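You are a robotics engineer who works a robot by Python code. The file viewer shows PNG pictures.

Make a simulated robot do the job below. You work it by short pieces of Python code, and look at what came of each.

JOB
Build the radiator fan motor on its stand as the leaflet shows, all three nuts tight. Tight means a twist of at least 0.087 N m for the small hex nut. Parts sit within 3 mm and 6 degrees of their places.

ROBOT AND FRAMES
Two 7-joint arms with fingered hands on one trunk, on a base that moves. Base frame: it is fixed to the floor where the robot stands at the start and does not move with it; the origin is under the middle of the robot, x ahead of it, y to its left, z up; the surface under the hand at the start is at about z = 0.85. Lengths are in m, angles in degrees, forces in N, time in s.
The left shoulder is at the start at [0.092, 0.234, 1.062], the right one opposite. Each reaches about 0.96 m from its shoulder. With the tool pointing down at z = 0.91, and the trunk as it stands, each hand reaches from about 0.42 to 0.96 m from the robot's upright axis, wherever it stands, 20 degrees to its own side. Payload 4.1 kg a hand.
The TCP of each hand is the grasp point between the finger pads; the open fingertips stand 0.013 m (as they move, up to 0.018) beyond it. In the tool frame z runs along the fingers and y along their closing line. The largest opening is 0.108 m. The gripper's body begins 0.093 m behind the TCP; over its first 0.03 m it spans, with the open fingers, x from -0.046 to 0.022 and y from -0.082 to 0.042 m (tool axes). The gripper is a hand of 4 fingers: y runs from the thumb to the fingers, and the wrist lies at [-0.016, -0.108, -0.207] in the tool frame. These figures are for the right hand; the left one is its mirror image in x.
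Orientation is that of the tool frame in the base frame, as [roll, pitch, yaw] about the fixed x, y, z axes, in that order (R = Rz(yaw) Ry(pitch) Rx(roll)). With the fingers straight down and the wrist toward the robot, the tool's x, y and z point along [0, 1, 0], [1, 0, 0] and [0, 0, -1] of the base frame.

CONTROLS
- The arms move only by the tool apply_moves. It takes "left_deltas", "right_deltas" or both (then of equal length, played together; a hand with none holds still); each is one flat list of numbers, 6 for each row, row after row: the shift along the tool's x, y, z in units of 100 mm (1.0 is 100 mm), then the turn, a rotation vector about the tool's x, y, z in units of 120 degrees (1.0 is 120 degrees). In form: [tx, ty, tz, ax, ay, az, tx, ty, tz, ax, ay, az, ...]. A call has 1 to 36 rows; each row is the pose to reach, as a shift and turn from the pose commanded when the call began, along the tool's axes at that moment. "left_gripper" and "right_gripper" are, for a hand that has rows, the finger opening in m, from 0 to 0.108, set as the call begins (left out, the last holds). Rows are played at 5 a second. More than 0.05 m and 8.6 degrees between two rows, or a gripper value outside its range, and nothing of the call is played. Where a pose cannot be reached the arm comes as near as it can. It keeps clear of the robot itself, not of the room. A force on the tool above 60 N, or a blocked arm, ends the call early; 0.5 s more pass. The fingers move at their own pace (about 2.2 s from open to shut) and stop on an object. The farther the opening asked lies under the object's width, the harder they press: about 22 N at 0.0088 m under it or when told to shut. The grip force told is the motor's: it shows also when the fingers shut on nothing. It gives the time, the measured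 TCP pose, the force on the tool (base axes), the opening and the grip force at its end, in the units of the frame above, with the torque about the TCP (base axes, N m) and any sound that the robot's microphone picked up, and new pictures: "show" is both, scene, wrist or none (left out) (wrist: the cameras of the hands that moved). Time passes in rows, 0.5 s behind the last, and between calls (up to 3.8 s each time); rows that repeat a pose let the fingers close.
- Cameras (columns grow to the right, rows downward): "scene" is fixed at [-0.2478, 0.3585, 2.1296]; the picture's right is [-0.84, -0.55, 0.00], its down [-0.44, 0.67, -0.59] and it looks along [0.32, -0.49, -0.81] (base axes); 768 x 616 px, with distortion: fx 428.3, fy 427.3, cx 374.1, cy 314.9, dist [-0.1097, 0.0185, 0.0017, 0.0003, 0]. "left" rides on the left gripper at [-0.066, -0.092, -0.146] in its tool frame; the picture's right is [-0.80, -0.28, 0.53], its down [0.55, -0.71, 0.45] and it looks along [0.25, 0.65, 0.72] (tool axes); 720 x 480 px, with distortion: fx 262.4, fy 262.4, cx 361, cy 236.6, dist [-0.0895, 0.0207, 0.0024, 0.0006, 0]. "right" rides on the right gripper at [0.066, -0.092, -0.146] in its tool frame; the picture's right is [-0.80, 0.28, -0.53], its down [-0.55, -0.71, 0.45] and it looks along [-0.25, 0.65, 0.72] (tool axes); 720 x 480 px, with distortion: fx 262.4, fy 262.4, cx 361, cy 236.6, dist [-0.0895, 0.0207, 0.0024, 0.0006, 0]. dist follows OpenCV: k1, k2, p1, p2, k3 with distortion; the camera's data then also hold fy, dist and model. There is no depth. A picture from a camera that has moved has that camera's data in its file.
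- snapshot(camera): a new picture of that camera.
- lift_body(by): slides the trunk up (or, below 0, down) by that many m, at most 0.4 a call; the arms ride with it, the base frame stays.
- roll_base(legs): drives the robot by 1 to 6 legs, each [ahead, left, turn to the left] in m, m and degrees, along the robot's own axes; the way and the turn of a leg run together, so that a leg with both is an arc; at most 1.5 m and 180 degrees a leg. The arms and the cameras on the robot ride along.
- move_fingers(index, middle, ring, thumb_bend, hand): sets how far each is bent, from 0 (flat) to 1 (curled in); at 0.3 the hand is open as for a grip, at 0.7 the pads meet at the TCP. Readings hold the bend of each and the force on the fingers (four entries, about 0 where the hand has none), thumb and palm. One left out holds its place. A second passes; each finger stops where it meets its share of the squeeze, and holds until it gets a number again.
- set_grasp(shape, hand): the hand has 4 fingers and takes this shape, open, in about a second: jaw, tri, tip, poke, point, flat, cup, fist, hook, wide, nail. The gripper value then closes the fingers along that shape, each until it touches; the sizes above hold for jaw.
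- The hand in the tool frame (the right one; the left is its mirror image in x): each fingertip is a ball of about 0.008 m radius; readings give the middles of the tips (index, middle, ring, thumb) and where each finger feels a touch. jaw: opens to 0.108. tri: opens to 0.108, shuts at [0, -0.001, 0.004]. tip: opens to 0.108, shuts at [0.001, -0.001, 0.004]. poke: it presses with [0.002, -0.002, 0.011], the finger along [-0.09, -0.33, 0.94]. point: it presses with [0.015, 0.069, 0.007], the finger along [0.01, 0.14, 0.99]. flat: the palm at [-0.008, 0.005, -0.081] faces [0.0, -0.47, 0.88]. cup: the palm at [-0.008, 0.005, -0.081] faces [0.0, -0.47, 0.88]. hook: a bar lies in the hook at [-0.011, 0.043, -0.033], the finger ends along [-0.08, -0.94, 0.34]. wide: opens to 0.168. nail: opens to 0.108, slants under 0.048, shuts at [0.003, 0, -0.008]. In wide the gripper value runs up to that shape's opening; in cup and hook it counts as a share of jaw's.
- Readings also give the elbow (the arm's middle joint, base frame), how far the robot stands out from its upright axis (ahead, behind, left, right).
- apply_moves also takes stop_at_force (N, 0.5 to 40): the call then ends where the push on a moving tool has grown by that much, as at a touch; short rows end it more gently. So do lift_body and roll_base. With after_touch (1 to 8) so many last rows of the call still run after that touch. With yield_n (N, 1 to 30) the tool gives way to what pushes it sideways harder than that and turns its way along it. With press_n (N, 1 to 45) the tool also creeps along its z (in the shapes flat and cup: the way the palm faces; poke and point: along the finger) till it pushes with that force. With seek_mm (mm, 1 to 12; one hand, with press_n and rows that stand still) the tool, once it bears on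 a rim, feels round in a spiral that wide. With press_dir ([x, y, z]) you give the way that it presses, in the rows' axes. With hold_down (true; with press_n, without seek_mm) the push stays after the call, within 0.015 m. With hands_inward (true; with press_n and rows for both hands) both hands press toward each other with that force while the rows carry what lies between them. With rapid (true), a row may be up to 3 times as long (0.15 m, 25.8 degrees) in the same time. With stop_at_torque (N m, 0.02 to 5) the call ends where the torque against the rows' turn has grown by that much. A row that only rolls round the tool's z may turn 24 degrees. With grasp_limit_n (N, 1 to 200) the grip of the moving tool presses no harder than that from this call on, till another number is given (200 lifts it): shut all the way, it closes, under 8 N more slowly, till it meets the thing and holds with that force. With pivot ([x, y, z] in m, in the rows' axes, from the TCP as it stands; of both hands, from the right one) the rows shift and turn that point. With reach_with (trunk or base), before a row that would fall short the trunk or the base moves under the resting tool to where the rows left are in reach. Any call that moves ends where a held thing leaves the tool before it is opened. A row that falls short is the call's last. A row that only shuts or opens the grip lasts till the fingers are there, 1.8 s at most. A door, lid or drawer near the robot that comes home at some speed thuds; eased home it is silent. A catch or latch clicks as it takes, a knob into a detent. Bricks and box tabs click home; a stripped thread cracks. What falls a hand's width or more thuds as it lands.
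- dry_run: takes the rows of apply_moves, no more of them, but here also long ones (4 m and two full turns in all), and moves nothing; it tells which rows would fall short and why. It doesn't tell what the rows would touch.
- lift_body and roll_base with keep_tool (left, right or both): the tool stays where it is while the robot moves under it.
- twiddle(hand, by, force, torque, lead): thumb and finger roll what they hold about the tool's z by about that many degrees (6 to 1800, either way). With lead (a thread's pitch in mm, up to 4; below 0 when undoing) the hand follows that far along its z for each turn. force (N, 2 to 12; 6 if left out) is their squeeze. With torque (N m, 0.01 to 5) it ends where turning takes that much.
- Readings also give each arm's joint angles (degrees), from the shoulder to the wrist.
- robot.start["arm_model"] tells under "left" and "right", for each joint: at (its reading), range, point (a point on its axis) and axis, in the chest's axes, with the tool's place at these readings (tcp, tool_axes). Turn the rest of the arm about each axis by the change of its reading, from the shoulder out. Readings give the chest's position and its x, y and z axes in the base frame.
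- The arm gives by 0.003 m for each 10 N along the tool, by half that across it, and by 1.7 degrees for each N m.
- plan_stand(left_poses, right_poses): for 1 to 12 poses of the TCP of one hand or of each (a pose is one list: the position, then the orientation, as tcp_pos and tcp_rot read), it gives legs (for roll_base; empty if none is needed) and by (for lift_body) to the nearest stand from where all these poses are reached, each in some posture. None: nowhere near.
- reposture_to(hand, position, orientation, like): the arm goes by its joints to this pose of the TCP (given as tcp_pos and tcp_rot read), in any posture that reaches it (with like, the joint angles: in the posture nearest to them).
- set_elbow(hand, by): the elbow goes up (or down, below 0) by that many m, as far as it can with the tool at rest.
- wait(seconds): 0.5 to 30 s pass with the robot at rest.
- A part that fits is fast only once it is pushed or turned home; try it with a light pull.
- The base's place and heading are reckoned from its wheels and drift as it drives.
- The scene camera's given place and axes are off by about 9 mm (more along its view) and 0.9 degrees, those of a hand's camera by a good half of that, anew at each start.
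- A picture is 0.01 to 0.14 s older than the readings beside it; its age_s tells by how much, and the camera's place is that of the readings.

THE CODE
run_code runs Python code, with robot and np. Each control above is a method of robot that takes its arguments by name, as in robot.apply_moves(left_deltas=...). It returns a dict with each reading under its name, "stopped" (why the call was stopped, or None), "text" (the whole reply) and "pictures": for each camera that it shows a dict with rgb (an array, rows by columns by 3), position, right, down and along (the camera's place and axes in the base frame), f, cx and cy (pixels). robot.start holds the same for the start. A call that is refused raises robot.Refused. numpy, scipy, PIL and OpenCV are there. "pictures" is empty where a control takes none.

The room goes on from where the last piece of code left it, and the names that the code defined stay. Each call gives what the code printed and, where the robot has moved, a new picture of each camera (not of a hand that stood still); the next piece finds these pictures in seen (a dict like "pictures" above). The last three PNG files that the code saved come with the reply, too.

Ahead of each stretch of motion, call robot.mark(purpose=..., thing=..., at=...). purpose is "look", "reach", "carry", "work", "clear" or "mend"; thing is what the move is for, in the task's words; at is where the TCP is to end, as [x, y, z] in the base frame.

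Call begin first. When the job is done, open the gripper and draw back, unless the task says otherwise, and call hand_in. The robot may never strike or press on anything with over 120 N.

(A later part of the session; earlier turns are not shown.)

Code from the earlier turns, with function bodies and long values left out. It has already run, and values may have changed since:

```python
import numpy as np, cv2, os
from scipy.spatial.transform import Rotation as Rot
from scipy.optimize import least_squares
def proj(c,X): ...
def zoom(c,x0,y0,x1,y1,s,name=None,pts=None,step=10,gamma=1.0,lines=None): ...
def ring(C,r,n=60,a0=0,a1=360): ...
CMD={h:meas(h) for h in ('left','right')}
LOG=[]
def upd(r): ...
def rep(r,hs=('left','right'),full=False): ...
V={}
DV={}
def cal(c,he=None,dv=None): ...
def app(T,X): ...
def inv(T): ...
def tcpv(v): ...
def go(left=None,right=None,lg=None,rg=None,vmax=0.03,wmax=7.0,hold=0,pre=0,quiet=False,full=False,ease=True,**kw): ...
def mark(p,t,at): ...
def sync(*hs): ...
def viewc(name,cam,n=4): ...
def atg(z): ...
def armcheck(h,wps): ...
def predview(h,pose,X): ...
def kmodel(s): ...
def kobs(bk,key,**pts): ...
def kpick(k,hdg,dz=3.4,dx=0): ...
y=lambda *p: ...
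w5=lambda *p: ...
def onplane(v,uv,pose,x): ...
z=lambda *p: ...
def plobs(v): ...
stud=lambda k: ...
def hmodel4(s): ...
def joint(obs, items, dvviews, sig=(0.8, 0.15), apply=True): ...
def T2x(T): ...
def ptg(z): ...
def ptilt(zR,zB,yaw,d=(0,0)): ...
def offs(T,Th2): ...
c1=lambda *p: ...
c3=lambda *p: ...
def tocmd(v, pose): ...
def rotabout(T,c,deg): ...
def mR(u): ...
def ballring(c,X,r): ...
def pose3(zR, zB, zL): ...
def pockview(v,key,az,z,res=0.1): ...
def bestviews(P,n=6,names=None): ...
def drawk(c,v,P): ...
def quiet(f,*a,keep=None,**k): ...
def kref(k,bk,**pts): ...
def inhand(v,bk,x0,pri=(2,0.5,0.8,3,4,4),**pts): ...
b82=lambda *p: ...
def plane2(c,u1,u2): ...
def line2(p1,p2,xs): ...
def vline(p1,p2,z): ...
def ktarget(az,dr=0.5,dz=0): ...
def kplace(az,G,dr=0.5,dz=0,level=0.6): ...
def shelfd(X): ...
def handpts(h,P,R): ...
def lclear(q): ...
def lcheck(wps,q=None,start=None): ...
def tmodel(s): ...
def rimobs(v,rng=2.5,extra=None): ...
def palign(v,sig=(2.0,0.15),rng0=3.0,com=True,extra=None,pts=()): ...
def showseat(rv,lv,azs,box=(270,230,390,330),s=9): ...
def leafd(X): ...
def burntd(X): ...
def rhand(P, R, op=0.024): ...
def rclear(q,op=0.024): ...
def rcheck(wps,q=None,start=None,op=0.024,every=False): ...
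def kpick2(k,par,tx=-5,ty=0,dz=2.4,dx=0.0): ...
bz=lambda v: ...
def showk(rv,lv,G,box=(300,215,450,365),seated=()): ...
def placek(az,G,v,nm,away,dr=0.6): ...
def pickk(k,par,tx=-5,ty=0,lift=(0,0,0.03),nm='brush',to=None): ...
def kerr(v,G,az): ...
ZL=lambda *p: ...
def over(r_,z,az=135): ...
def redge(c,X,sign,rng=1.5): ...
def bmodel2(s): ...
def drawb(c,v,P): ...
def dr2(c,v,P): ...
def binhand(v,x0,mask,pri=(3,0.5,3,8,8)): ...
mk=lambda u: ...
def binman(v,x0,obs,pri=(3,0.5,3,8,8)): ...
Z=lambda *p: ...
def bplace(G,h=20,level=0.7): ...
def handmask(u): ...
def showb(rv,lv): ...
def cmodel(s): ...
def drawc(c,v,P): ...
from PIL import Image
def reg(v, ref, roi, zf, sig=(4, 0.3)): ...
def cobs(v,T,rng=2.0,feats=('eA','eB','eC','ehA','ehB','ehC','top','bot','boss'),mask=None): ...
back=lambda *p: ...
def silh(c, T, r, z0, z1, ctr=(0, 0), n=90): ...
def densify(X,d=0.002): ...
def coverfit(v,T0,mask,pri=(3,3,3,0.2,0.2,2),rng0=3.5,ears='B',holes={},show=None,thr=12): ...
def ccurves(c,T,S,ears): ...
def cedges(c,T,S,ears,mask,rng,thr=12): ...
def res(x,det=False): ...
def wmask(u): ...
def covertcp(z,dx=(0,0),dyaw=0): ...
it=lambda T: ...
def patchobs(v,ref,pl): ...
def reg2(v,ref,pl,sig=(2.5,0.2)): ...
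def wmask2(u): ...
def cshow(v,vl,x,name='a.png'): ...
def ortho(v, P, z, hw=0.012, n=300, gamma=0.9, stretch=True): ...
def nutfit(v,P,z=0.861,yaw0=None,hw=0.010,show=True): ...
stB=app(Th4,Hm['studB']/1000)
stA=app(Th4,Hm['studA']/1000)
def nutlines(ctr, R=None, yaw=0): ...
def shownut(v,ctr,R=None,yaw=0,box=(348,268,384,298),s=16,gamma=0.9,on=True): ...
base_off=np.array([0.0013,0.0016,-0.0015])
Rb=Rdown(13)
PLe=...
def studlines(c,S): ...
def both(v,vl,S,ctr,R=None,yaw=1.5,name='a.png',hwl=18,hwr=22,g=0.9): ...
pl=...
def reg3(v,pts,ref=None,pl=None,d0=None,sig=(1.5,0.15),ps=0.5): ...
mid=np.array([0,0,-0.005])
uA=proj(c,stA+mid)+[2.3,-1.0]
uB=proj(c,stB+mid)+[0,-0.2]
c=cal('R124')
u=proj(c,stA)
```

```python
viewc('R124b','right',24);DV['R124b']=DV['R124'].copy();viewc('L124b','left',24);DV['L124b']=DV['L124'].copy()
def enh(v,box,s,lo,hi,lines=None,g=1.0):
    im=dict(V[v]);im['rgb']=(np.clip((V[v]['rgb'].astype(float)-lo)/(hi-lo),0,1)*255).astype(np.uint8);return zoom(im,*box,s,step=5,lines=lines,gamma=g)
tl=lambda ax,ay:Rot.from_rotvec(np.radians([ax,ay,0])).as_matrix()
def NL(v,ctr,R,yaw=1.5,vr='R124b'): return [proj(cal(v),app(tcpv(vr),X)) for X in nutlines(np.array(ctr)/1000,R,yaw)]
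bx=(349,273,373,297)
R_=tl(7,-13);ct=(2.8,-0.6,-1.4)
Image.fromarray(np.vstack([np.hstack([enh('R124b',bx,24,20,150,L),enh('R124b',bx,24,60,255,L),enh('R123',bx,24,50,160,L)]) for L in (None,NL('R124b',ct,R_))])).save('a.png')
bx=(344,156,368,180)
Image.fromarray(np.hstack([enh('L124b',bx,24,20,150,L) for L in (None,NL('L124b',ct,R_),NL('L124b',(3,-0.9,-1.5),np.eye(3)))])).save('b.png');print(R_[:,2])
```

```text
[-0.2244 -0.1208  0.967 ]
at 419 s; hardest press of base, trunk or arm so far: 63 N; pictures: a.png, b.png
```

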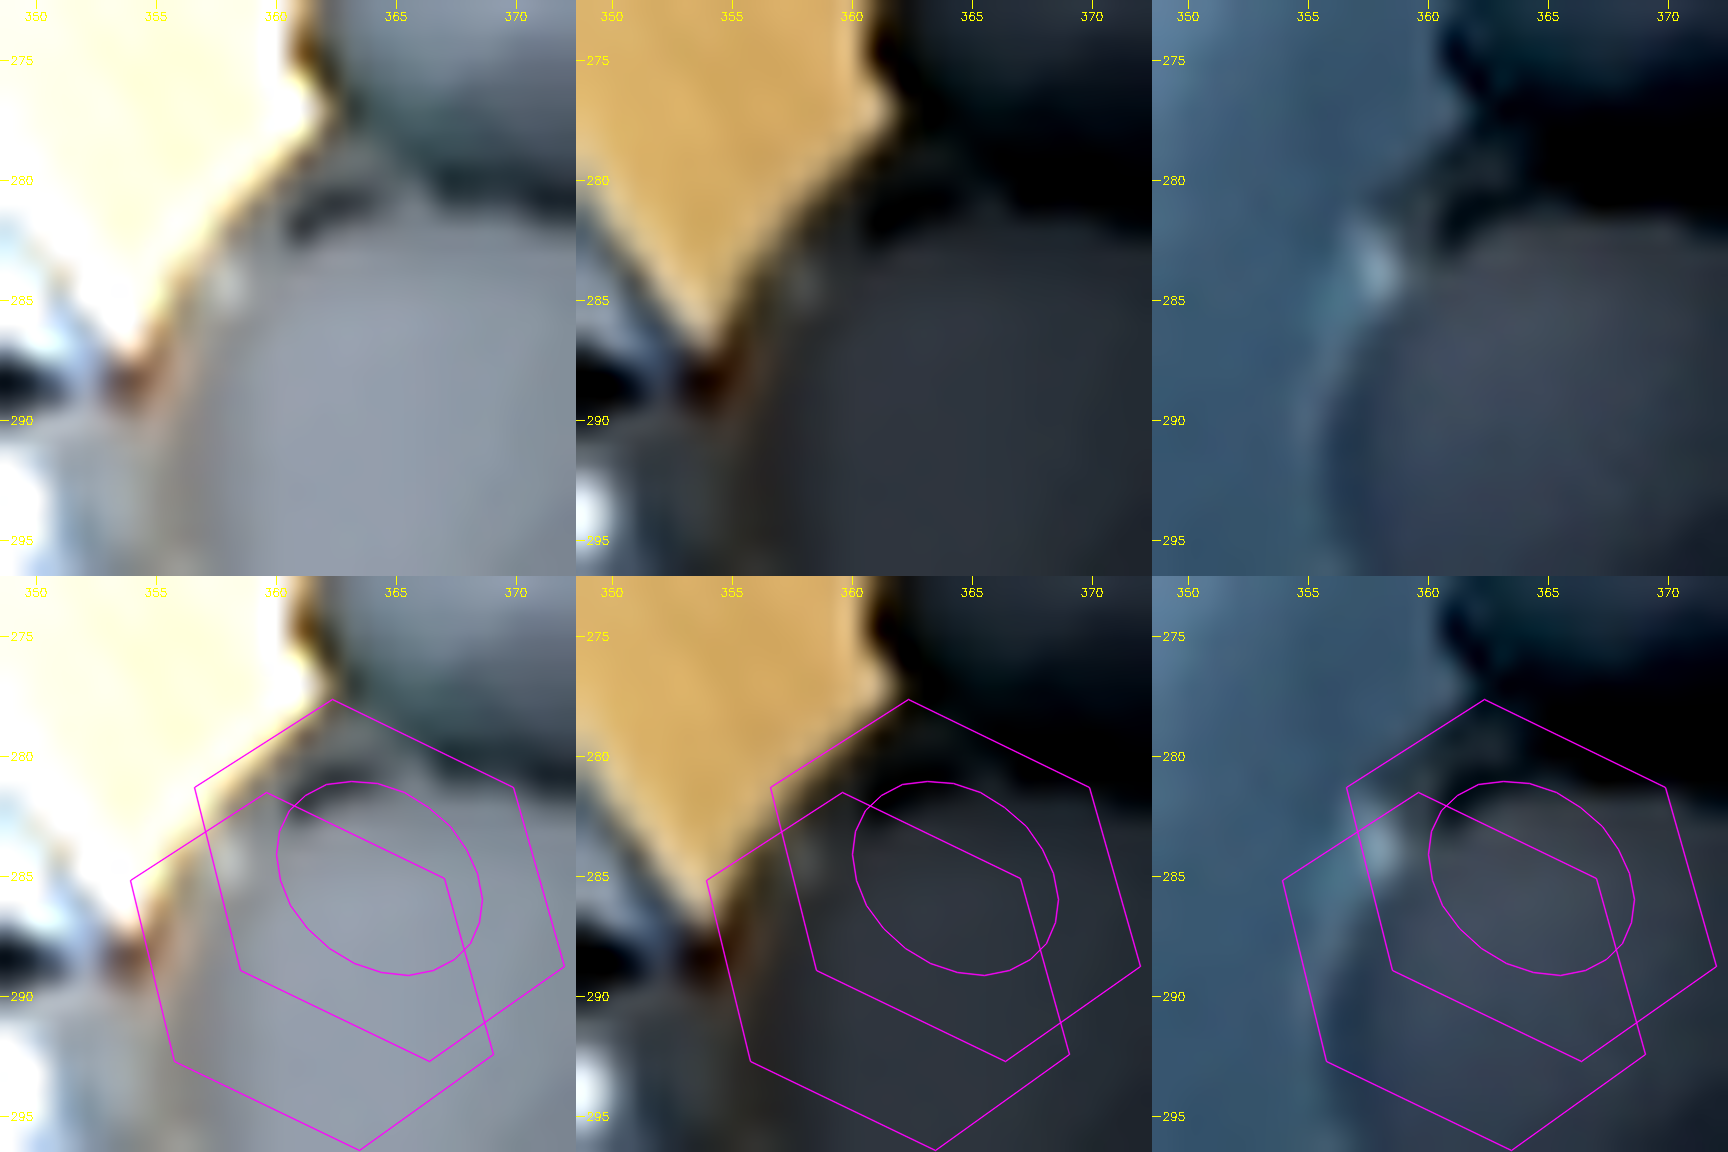

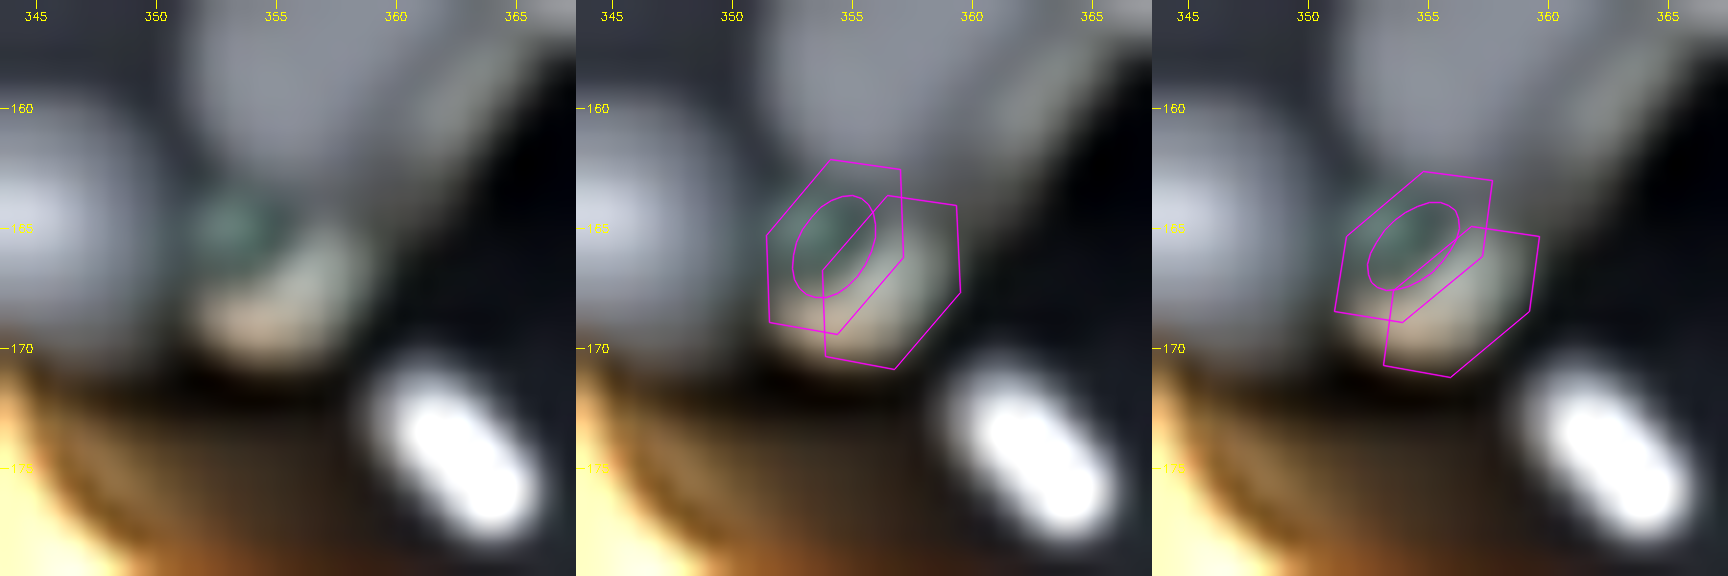

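```python
nin=np.array([0.002,-0.0006,0.0035])
def nuttcp(S,dz,R): return S+[0,0,dz]-R@nin,R
pc=tocmd('R124',nuttcp(stB,0.003,Rb));pc=(pc[0],Rb);print(pc[0]-CMD['right'][0])
r=go(right=[pc],vmax=0.003,hold=2,full=True)
viewc('R125','right',16);viewc('L125','left',16);DV['L125']=DV['L124'].copy();DV['R125']=DV['R124'].copy()
PL124=[((341,299),(3,7),0.9572),((338,397),(16,14),0.934),((283,340),(8,8),0.860),((234,345),(10,10),0.854),((312,455),(14,16),0.854),((440,415),(10,9),0.960),((466,426),(12,12),0.89),((322,365),(8,20),0.90),((349,428),(5,5),0.86)]
reg2('R125','R124b',PL124,sig=(1.5,0.15))
both('R125','L125',stB,ct,R_)
```

```text
[-0.0005  0.0002 -0.007 ]
t 419.8 stopped: None
  > right joints allow a turn about the tool's z of: [360.0, -50.0]
  > hardest press of base, trunk or arm so far: 63 N
  > stops so far: 1
right [0.5434, 0.2051, 0.9741] [179.9, -0.1, 103.0] F [-0.2, 0.2, 0.2] T [-0.01, -0.03, -0.02] open 0.0033 grip 2.9
   tips [[0.0029, 0.009, -0.0067], [-0.0088, -0.0038, -0.0587], [-0.0276, -0.0062, -0.0664], [0.0018, -0.0113, -0.0092]] ff [2.1, 0.0, 0.0, 0.0, 2.1, 0.1] bend [0.73, 0.98, 0.99, 0.3] 
   q [110.6, 32.0, -91.6, 108.1, -110.6, 68.2, -85.6] elbow [0.4708, -0.1333, 1.3228]
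   meas-cmd mm [0.5 1.2 1.2] deg [ 0.12 -0.07 -0.  ] meanF [-0.24, -0.31, -0.13] touch [[-0.0009, 0.0053, 0.0001], None, None, [-0.0003, -0.0044, -0.0006]]
R125 [ 1.58  1.8  -0.25 -0.08 -0.06 -0.09] +- [0.13 0.09 0.22 0.05 0.06 0.05]
    [0.538 0.21  0.957] res [ 0.02 -0.02] q 0.07
    [0.492 0.166 0.934] res [0.04 0.1 ] q 0.10
    [0.52 0.21 0.86] res [-0.01 -0.17] q 0.24
    [0.49  0.241 0.854] res [0.02 0.11] q 0.20
    [0.463 0.125 0.854] res [0.11 0.02] q 0.10
    [0.52  0.099 0.96 ] res [-0.07 -0.  ] q 0.07
    [ 0.566 -0.007  0.89 ] res [0.02 0.01] q 0.18
    [0.513 0.177 0.9  ] res [-0.04 -0.11] q 0.10
    [0.498 0.107 0.86 ] res [-0.16  0.03] q 0.20
nut underside - stud top (mm) [-0.18 -0.92  2.78]
at 420 s; hardest press of base, trunk or arm so far: 63 N; pictures: scene, right, a.png
```

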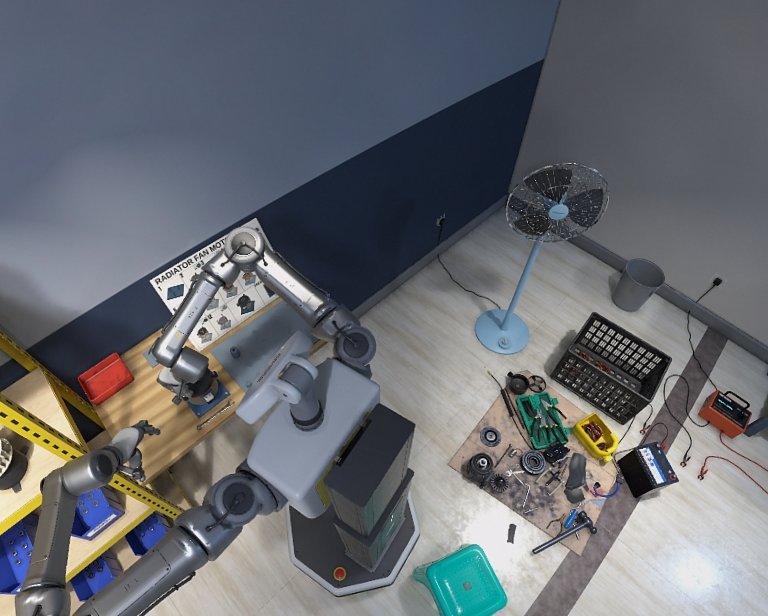

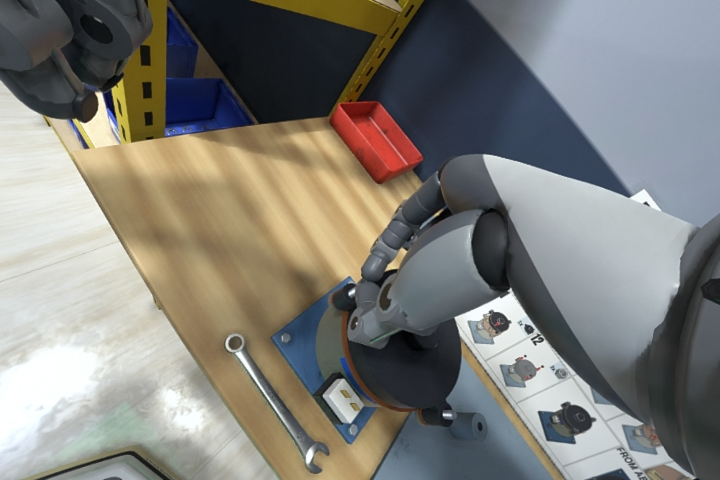

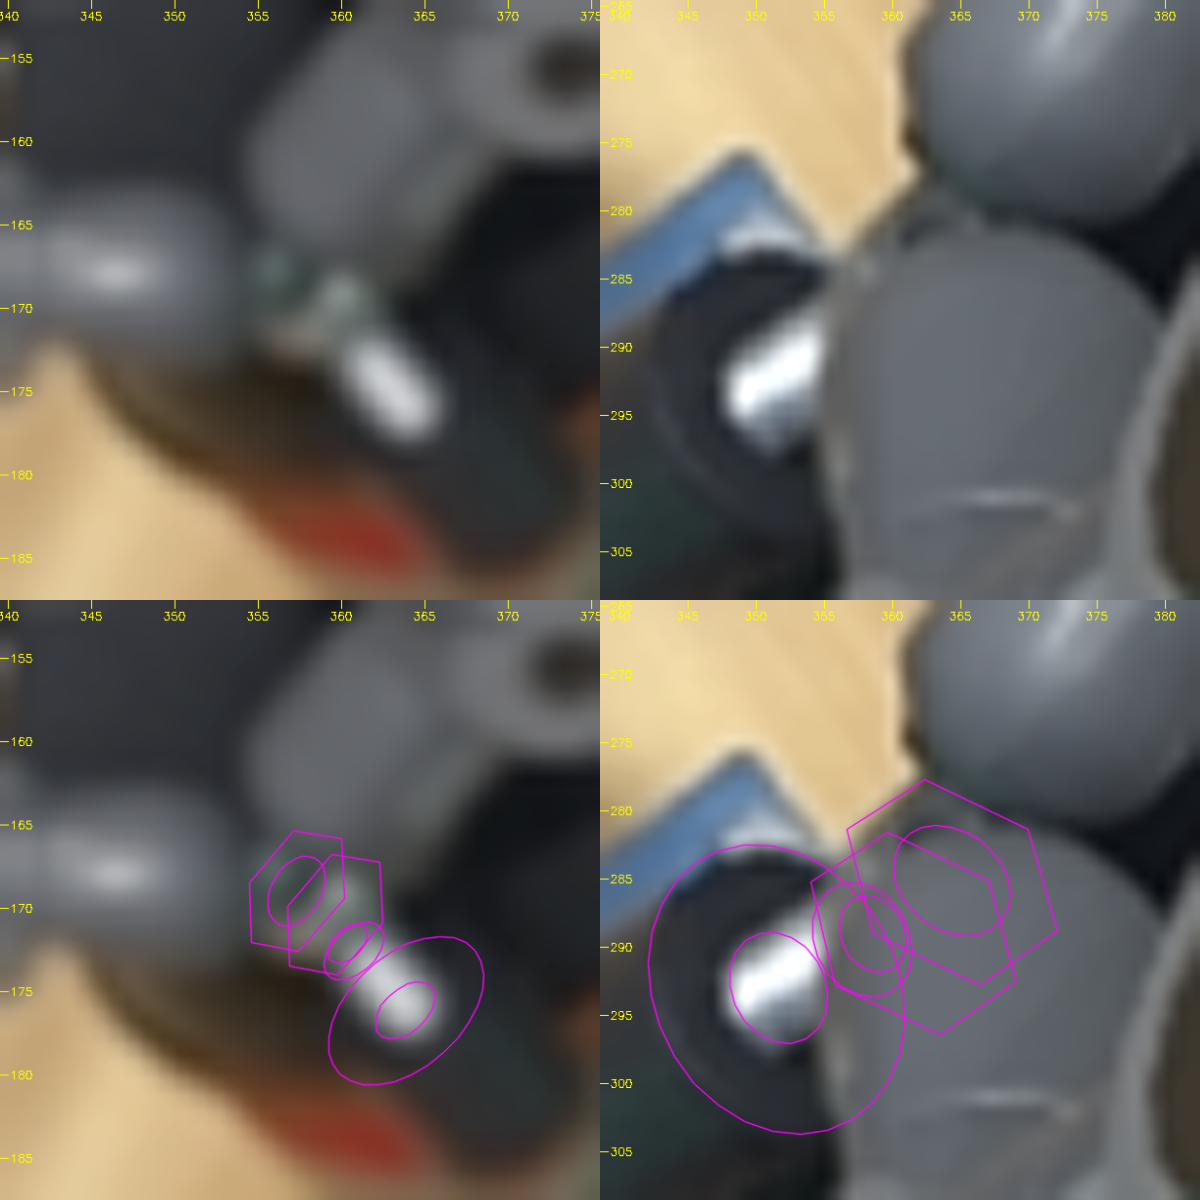

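```python
p0,R0=CMD['right']
r=go(right=[(p0+[0,0.0005,-0.002],R0)],vmax=0.002)
r=go(right=[CMD['right']],hold=6,press_n=3,full=True);sync('right');print(CMD['right'][0]-p0)
viewc('R126','right',16);viewc('L126','left',16);DV['L126']=DV['L124'].copy();DV['R126']=DV['R125'].copy()
reg2('R126','R124b',PL124,sig=(1.5,0.15))
both('R126','L126',stB,(2.8,-0.6,-2.5),None)
```

```text
t 420.5 stopped: None
  > right joints allow a turn about the tool's z of: [360.0, -50.0]
  > hardest press of base, trunk or arm so far: 63 N
  > stops so far: 1
right [0.5442, 0.2052, 0.9724] [179.9, -0.1, 103.0] F [0.6, 0.8, 0.2] T [0.0, 0.04, 0.01] open 0.0033 grip 2.5
   meas-cmd mm [1.3 0.8 1.5] deg [ 0.12 -0.07 -0.  ] meanF None touch [[-0.0001, 0.0047, -0.0002], None, None, [-0.0014, -0.0047, -0.001]]
t 422.3 stopped: stopped in row 7 (right hand): the held thing left the tool; the commanded pose is now the measured one
  > right joints allow a turn about the tool's z of: [350.0, -50.0]
  > hardest press of base, trunk or arm so far: 63 N
  > stops so far: 1
  > stopped in row 7 (right hand): the held thing left the tool; the commanded pose is now the measured one
right [0.5446, 0.2049, 0.9655] [179.9, -0.2, 103.0] F [1.6, 1.1, 0.0] T [0.02, -0.01, -0.01] open 0.0007 grip 3.7
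   tips [[0.0031, 0.0073, -0.0079], [-0.0091, -0.0045, -0.0586], [-0.0276, -0.0062, -0.0664], [0.0017, -0.0079, -0.0097]] ff [2.2, 0.1, 0.0, 0.1, 0.0, 0.1] bend [0.73, 0.97, 0.99, 0.31] 
   q [110.1, 31.5, -91.9, 108.0, -111.5, 68.0, -85.0] elbow [0.4714, -0.1336, 1.3171]
   meas-cmd mm [0. 0. 0.] deg [0. 0. 0.] meanF [0.27, 0.21, 0.14] touch [[0.0029, 0.0024, -0.0011], None, None, None]
[ 0.0013  0.0011 -0.0069]
R126 [ 1.08  1.5  -0.36 -0.13  0.1  -0.06] +- [0.15 0.11 0.24 0.06 0.08 0.07]
    [0.538 0.21  0.957] res [ 0.03 -0.06] q 0.11
    [0.492 0.166 0.934] res [0.05 0.16] q 0.14
    [0.52 0.21 0.86] res [-0.01  0.03] q 0.19
    [0.49  0.241 0.854] res [0.04 0.15] q 0.19
    [0.463 0.125 0.854] res [0.05 0.12] q 0.13
    [0.52  0.099 0.96 ] res [-0.08 -0.  ] q 0.11
    [ 0.566 -0.007  0.89 ] res [-0.02  0.14] q 0.29
    [0.513 0.177 0.9  ] res [-0.41 -0.28] q 0.14
    [0.498 0.107 0.86 ] res [ 0.04 -0.33] q 0.45
nut underside - stud top (mm) [ 0.98  1.13 -3.3 ]
at 422 s; hardest press of base, trunk or arm so far: 63 N; pictures: scene, right, a.png
```

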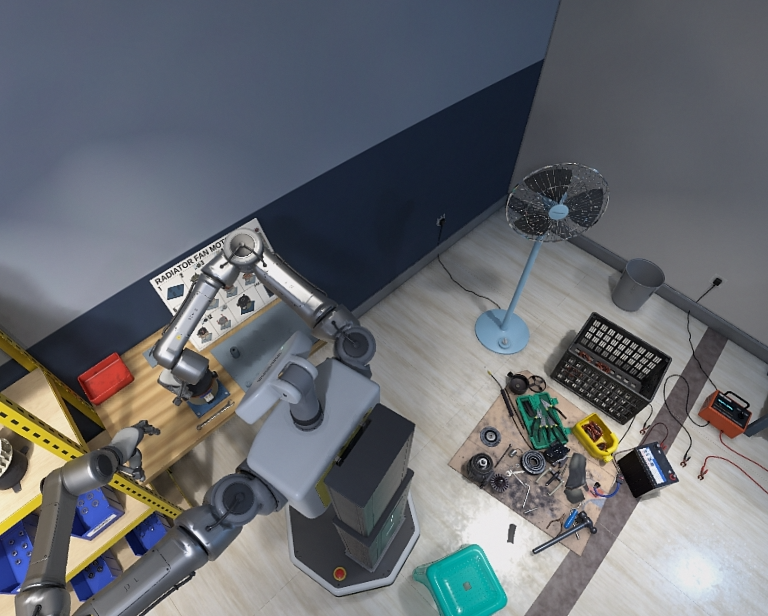

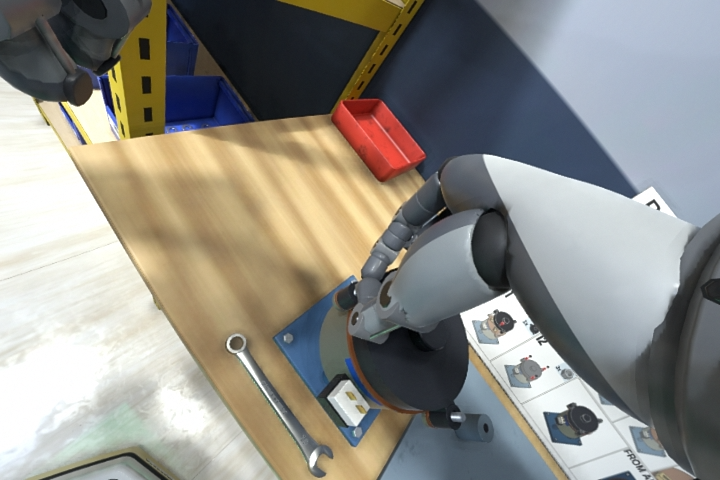

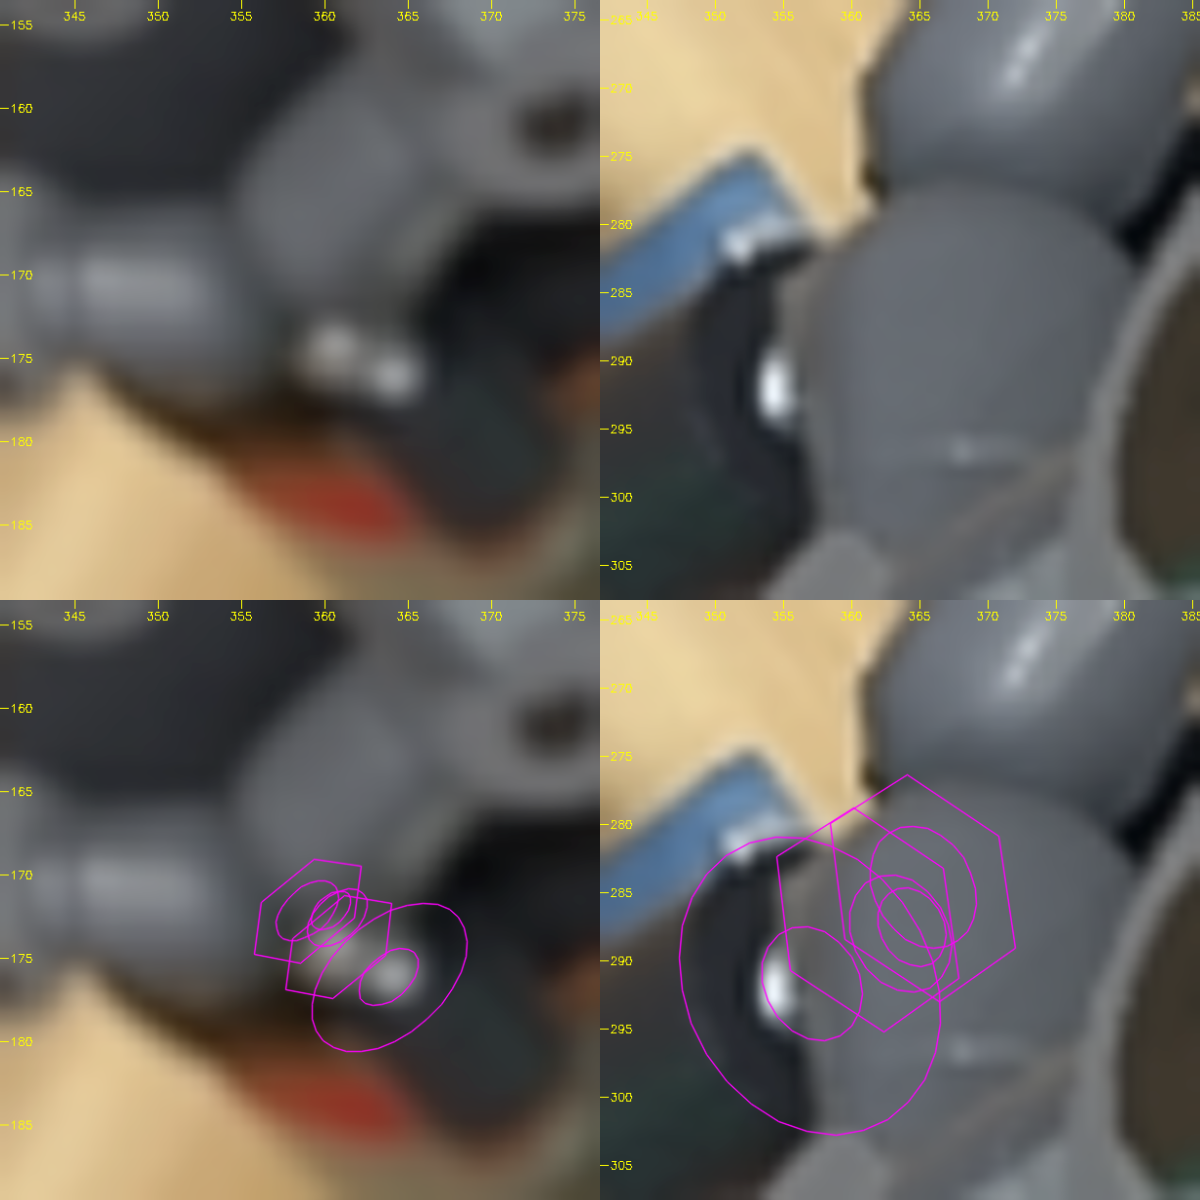

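```python
mark('work','small hex nut',stB+[0,0,-0.005])
r=go(right=[CMD['right']],hold=2,rg=0.02,full=True)
viewc('R127','right',16);viewc('L127','left',16);DV['L127']=DV['L124'].copy();DV['R127']=DV['R126'].copy()
reg2('R127','R124b',PL124,sig=(1.5,0.15))
ctw=app(inv(tcpv('R127')),stB+[0,0,0.001])*1000;print(ctw)
both('R127','L127',stB,ctw,None)
```

```text
t 423.6 stopped: None
  > right joints allow a turn about the tool's z of: [350.0, -50.0]
  > hardest press of base, trunk or arm so far: 63 N
  > stops so far: 1
right [0.5441, 0.2047, 0.9656] [179.9, -0.1, 103.0] F [-0.1, -0.5, 0.3] T [-0.02, 0.01, 0.02] open 0.0197 grip 0.0
   tips [[0.0019, 0.0178, -0.0079], [-0.0098, -0.0036, -0.0505], [-0.0274, -0.0086, -0.0602], [-0.0002, -0.0197, -0.0091]] ff [0.0, 0.0, 0.1, 0.1, 0.0, 0.0] bend [0.71, 0.93, 0.95, 0.29] 
   q [110.1, 31.5, -91.9, 108.1, -111.5, 68.0, -85.0] elbow [0.4714, -0.1336, 1.3171]
   meas-cmd mm [-0.1 -0.4 -0.4] deg [-0.01  0.13  0.01] meanF [0.6, -0.01, 0.27] touch None
R127 [ 0.63  1.24 -0.5  -0.17  0.14 -0.05] +- [0.15 0.14 0.25 0.07 0.08 0.07]
    [0.538 0.21  0.957] res [0.01 0.1 ] q 0.50
    [0.492 0.166 0.934] res [0.09 0.18] q 0.14
    [0.52 0.21 0.86] res [ 0.05 -0.02] q 0.19
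    [0.49  0.241 0.854] res [-0.01  0.04] q 0.23
    [0.463 0.125 0.854] res [0.07 0.1 ] q 0.13
    [0.52  0.099 0.96 ] res [-0.08 -0.01] q 0.13
    [ 0.566 -0.007  0.89 ] res [0.03 0.11] q 0.31
    [0.513 0.177 0.9  ] res [-0.33 -0.35] q 0.14
    [0.498 0.107 0.86 ] res [-0.07 -0.11] q 0.45
[ 2.0676 -1.3026 -1.9408]
nut underside - stud top (mm) [ 0.01 -0.   -4.  ]
at 424 s; hardest press of base, trunk or arm so far: 63 N; pictures: scene, right, a.png
```

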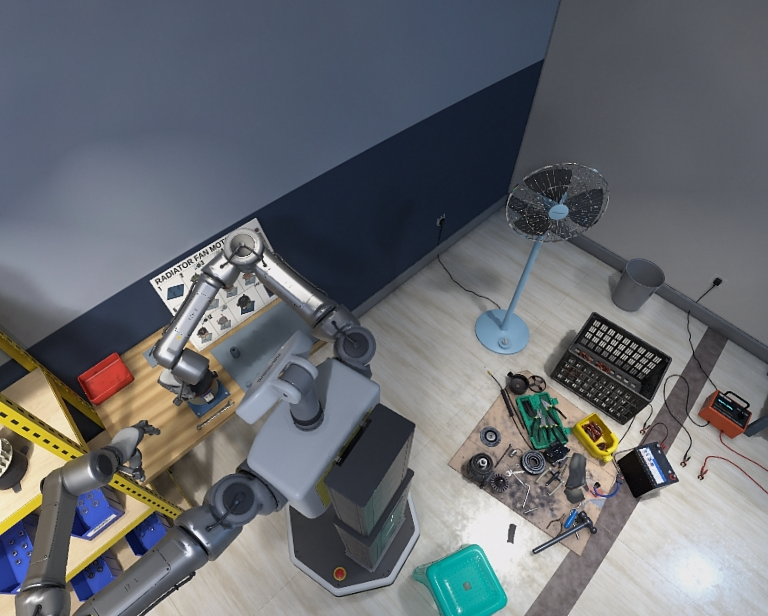

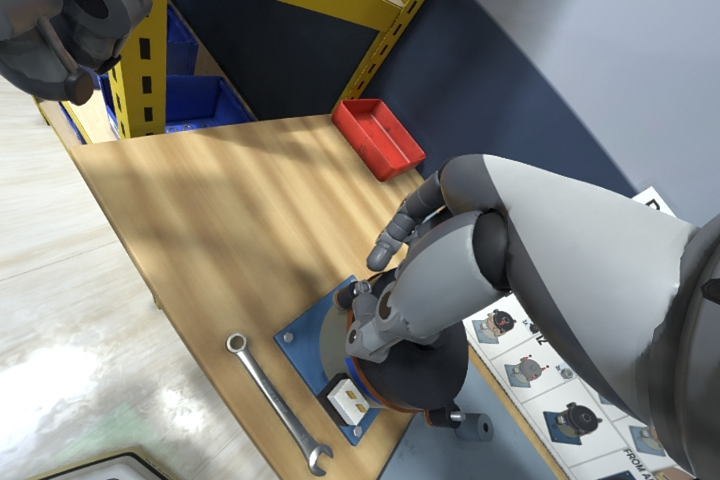

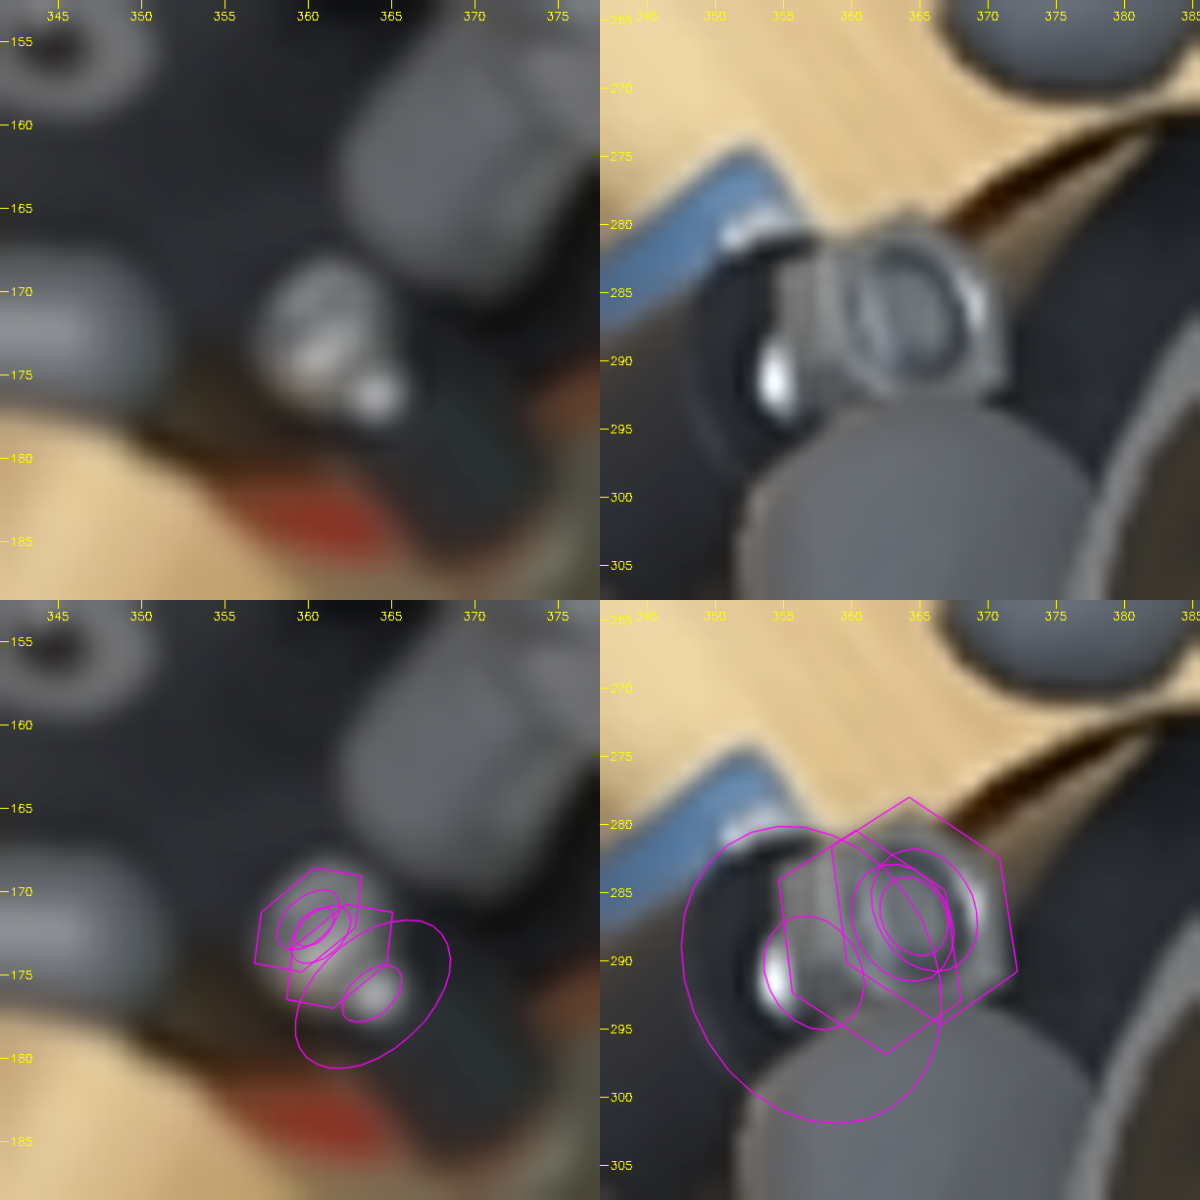

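```python
p0,R0=CMD['right']
r=go(right=[(p0+[0,0,-0.002],R0)],vmax=0.002,rg=0.015)
r=upd(robot.twiddle(hand='right',by=360,force=6,lead=1.0,torque=0.1));rep(r,('right',),True);sync('right');print(CMD['right'][0]-p0)
print([l for l in r['text'].split('\n') if not l.startswith('left_')])
viewc('R128','right',16);viewc('L128','left',16);DV['L128']=DV['L124'].copy();DV['R128']=DV['R127'].copy()
reg2('R128','R124b',PL124[1:],sig=(1.5,0.15))
ctw=app(inv(tcpv('R128')),stB+[0,0,-0.0007])*1000;print(ctw)
both('R128','L128',stB,ctw,None)
```

```text
t 424.6 stopped: None
  > right joints allow a turn about the tool's z of: [350.0, -50.0]
  > hardest press of base, trunk or arm so far: 63 N
  > stops so far: 1
right [0.5453, 0.2052, 0.9636] [179.9, -0.2, 103.0] F [0.2, 0.5, 0.4] T [0.02, -0.02, -0.01] open 0.0155 grip 0.0
   meas-cmd mm [ 1.1  0.1 -0.4] deg [0.09 0.16 0.01] meanF None touch None
t 437.9 stopped: the grip shut on nothing
  > hardest press of base, trunk or arm so far: 63 N
  > stops so far: 1
  > fingers rolled: 162.0
  > strokes: 2
right [0.5432, 0.2064, 0.9675] [-179.5, -0.6, -14.7] F [-0.4, -0.7, -0.1] T [-0.01, 0.0, 0.05] open 0.0002 grip 5.8
   tips [[0.0019, 0.0061, -0.0078], [-0.0101, -0.0038, -0.0637], [-0.0271, -0.0049, -0.0704], [0.0033, -0.0069, -0.0099]] ff [0.1, 0.1, 0.1, 0.1, 0.0, 0.1] bend [0.74, 1.0, 1.0, 0.31] 
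   q [105.5, 9.9, -92.0, 64.7, -72.1, 112.8, -3.8] elbow [0.4791, -0.0084, 1.2456]
[-0.0008  0.0011  0.0001]
['time_s: 437.9', 'right_tcp_pos: [0.5432, 0.2064, 0.9675]', 'right_tcp_rot: [-179.5, -0.6, -14.7]', 'right_force: [-0.4, -0.7, -0.1]', 'right_mean force: [-0.12, -0.54, 0.2]', 'right_wrist_torque: [-0.01, 0.0, 0.05]', 'right_opening: 0.0002', 'right_gripper_force: 5.8', 'right_shape: nail', 'right_bend: [0.74, 1.0, 1.0, 0.31]', 'right_finger forces: [0.1, 0.1, 0.1, 0.1, 0.0, 0.1]', 'right_fingertips: [[0.0019, 0.0061, -0.0078], [-0.0101, -0.0038, -0.0637], [-0.0271, -0.0049, -0.0704], [0.0033, -0.0069, -0.0099]]', 'right_joint angles: [105.5, 9.9, -92.0, 64.7, -72.1, 112.8, -3.8]', 'right_elbow: [0.4791, -0.0084, 1.2456]', 'trunk travel left (down, up): [-0.655, 0.285]', 'robot x, y, heading: [0.0289, 0.1181, 0.1]', 'stands out: [0.633, 0.289, 0.68, 0.311]', 'chest position: [0.0309, 0.1223, 1.1476]', 'chest axes: [[1.0, -0.0009, -0.0036], [0.0009, 1.0, -0.0024], [0.0036, 0.0024, 1.0]]', 'hardest press of base, trunk or arm so far: 63 N', 'stops so far: 1', 'fingers rolled: 162.0', 'strokes: 2', 'stopped: the grip shut on nothing']
R128 [ 1.54  1.69 -1.07 -0.27  0.04 -0.07] +- [0.76 0.71 0.94 0.18 0.19 0.15]
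    [0.492 0.166 0.934] res [6.   4.17] q 1.10
    [0.52 0.21 0.86] res [1.61 0.88] q 0.68
    [0.49  0.241 0.854] res [-2.42 -0.07] q 0.93
    [0.463 0.125 0.854] res [-2.35 -1.45] q 1.16
    [0.52  0.099 0.96 ] res [-0.26  0.34] q 1.28
    [ 0.566 -0.007  0.89 ] res [0.67 0.12] q 0.64
    [0.513 0.177 0.9  ] res [-1.92 -7.89] q 1.41
    [0.498 0.107 0.86 ] res [-2.76 -4.6 ] q 1.42
[-1.8064  0.3242 -0.7057]
nut underside - stud top (mm) [ 0.06 -0.   -5.7 ]
at 438 s; hardest press of base, trunk or arm so far: 63 N; pictures: scene, right, a.png
```

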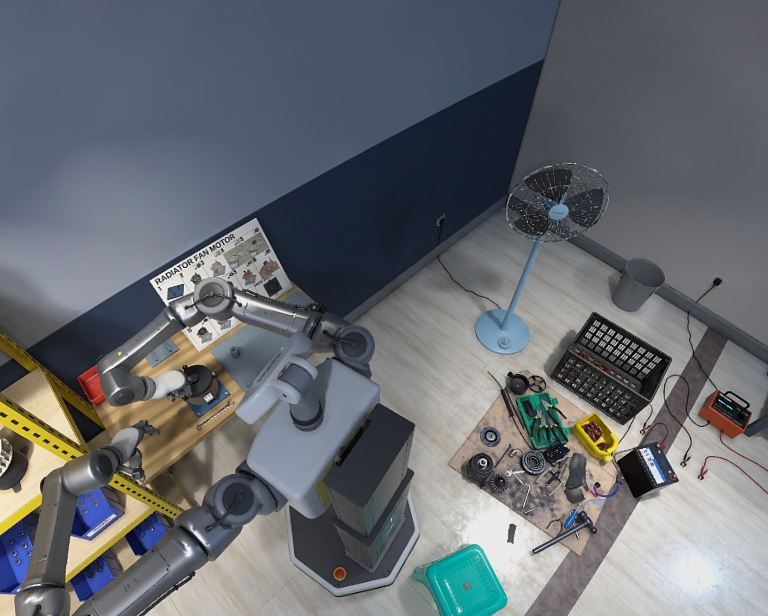

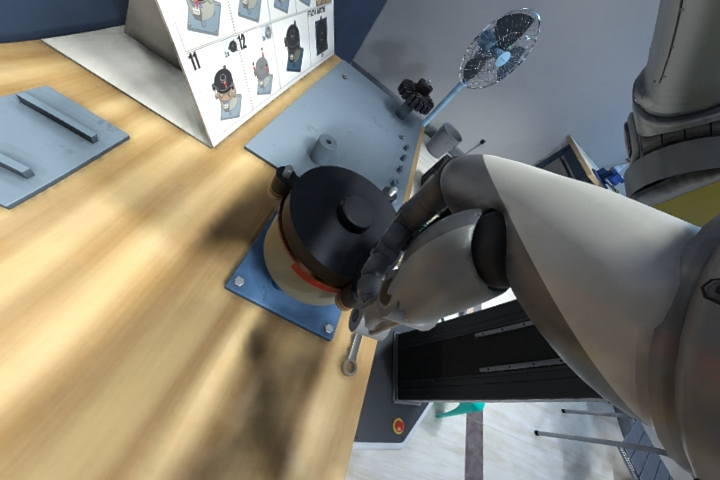

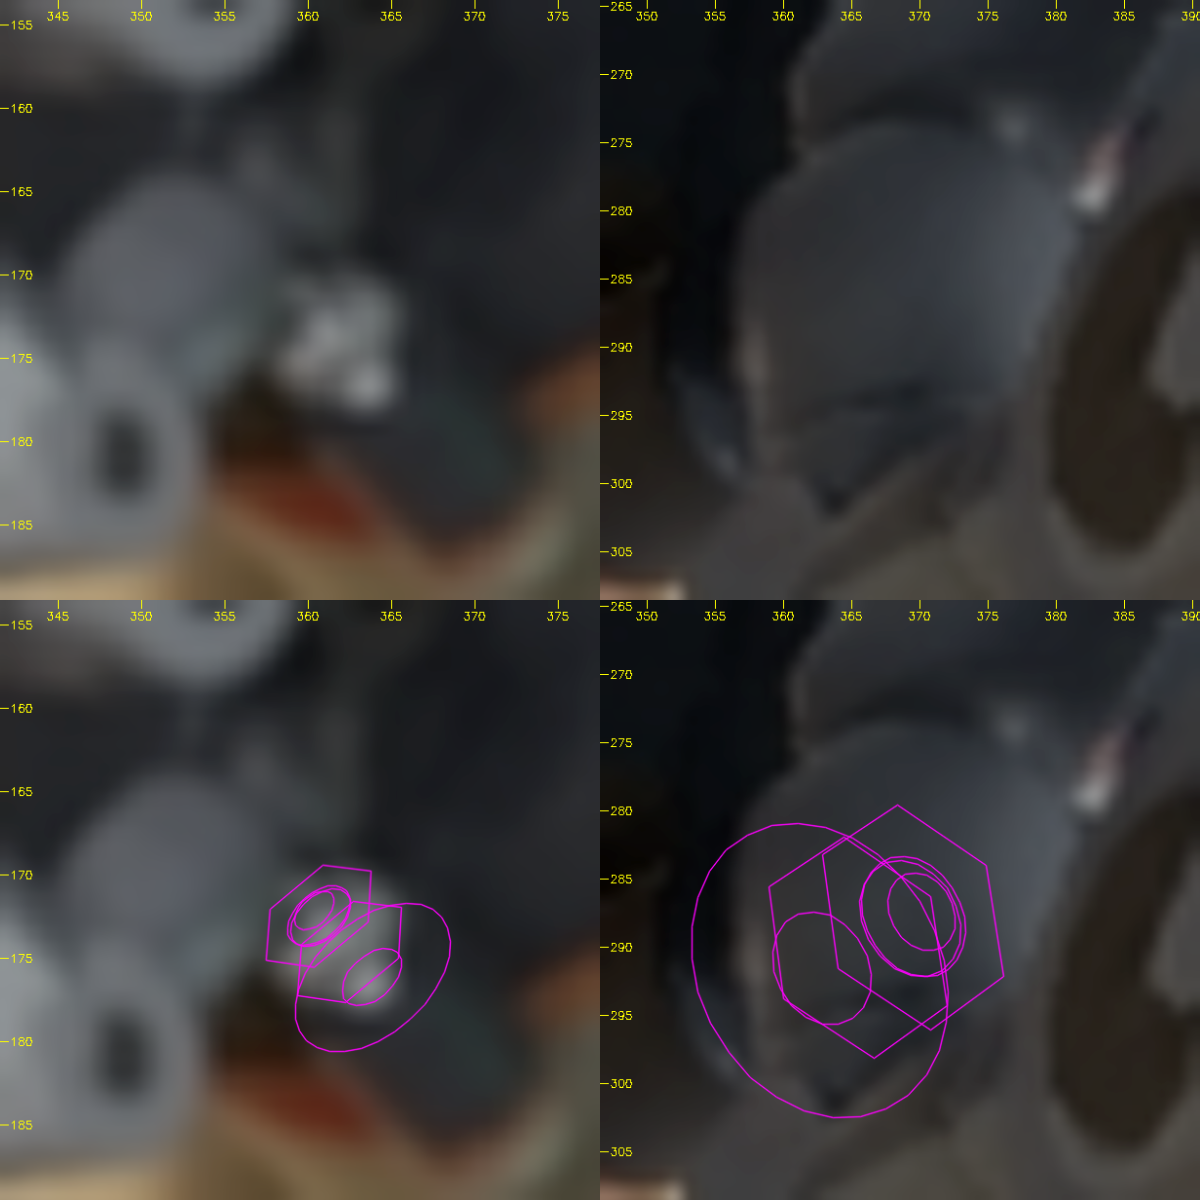

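```python
print([l for l in LOG[-1]['text'].split('\n') if l.startswith('left_')]);print([l for l in LOG[-2]['text'].split('\n') if l.startswith('left_')])
print(CMD['right'][0],Rot.from_matrix(CMD['right'][1]).as_euler('xyz',degrees=True))
Image.fromarray(np.hstack([V['L128']['rgb'],V['L127']['rgb']])).save('a.png')
print(robot.twiddle.__doc__)
```

```text
['left_tcp_pos: [0.439, 0.3866, 1.0408]', 'left_tcp_rot: [-179.9, 0.1, 37.8]', 'left_force: [-1.2, -0.7, 0.6]', 'left_mean force: [-0.15, -0.12, -0.2]', 'left_wrist_torque: [-0.04, 0.01, 0.0]', 'left_opening: 0.1022', 'left_gripper_force: 0.2', 'left_shape: tri', 'left_bend: [0.31, 0.3, 0.95, 0.32]', 'left_finger forces: [0.1, 0.0, 0.1, 0.1, 0.0, 0.0]', 'left_fingertips: [[-0.0101, 0.0607, 0.0044], [0.0087, 0.0605, 0.0041], [0.0267, -0.0083, -0.0592], [0.0075, -0.0609, 0.0025]]', 'left_joint angles: [117.1, 106.9, -116.5, 130.5, -65.5, 43.5, 162.0]', 'left_elbow: [0.1501, 0.7162, 1.2926]']
['left_tcp_pos: [0.439, 0.3865, 1.0408]', 'left_tcp_rot: [-179.9, 0.1, 37.8]', 'left_force: [-0.8, -0.1, -0.5]', 'left_wrist_torque: [-0.02, -0.02, -0.04]', 'left_opening: 0.1022', 'left_gripper_force: 0.1', 'left_shape: tri', 'left_bend: [0.31, 0.3, 0.95, 0.32]', 'left_finger forces: [0.1, 0.0, 0.0, 0.0, 0.0, 0.0]', 'left_fingertips: [[-0.0101, 0.0607, 0.0044], [0.0087, 0.0605, 0.0041], [0.0267, -0.0083, -0.0592], [0.0075, -0.0609, 0.0025]]', 'left_joint angles: [117.0, 106.9, -116.5, 130.5, -65.4, 43.5, 161.8]', 'left_elbow: [0.1471, 0.718, 1.2923]']
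[0.5434 0.2062 0.9661] [-179.6148   -0.6073  -14.7582]
None
at 438 s; hardest press of base, trunk or arm so far: 63 N; pictures: a.png
```

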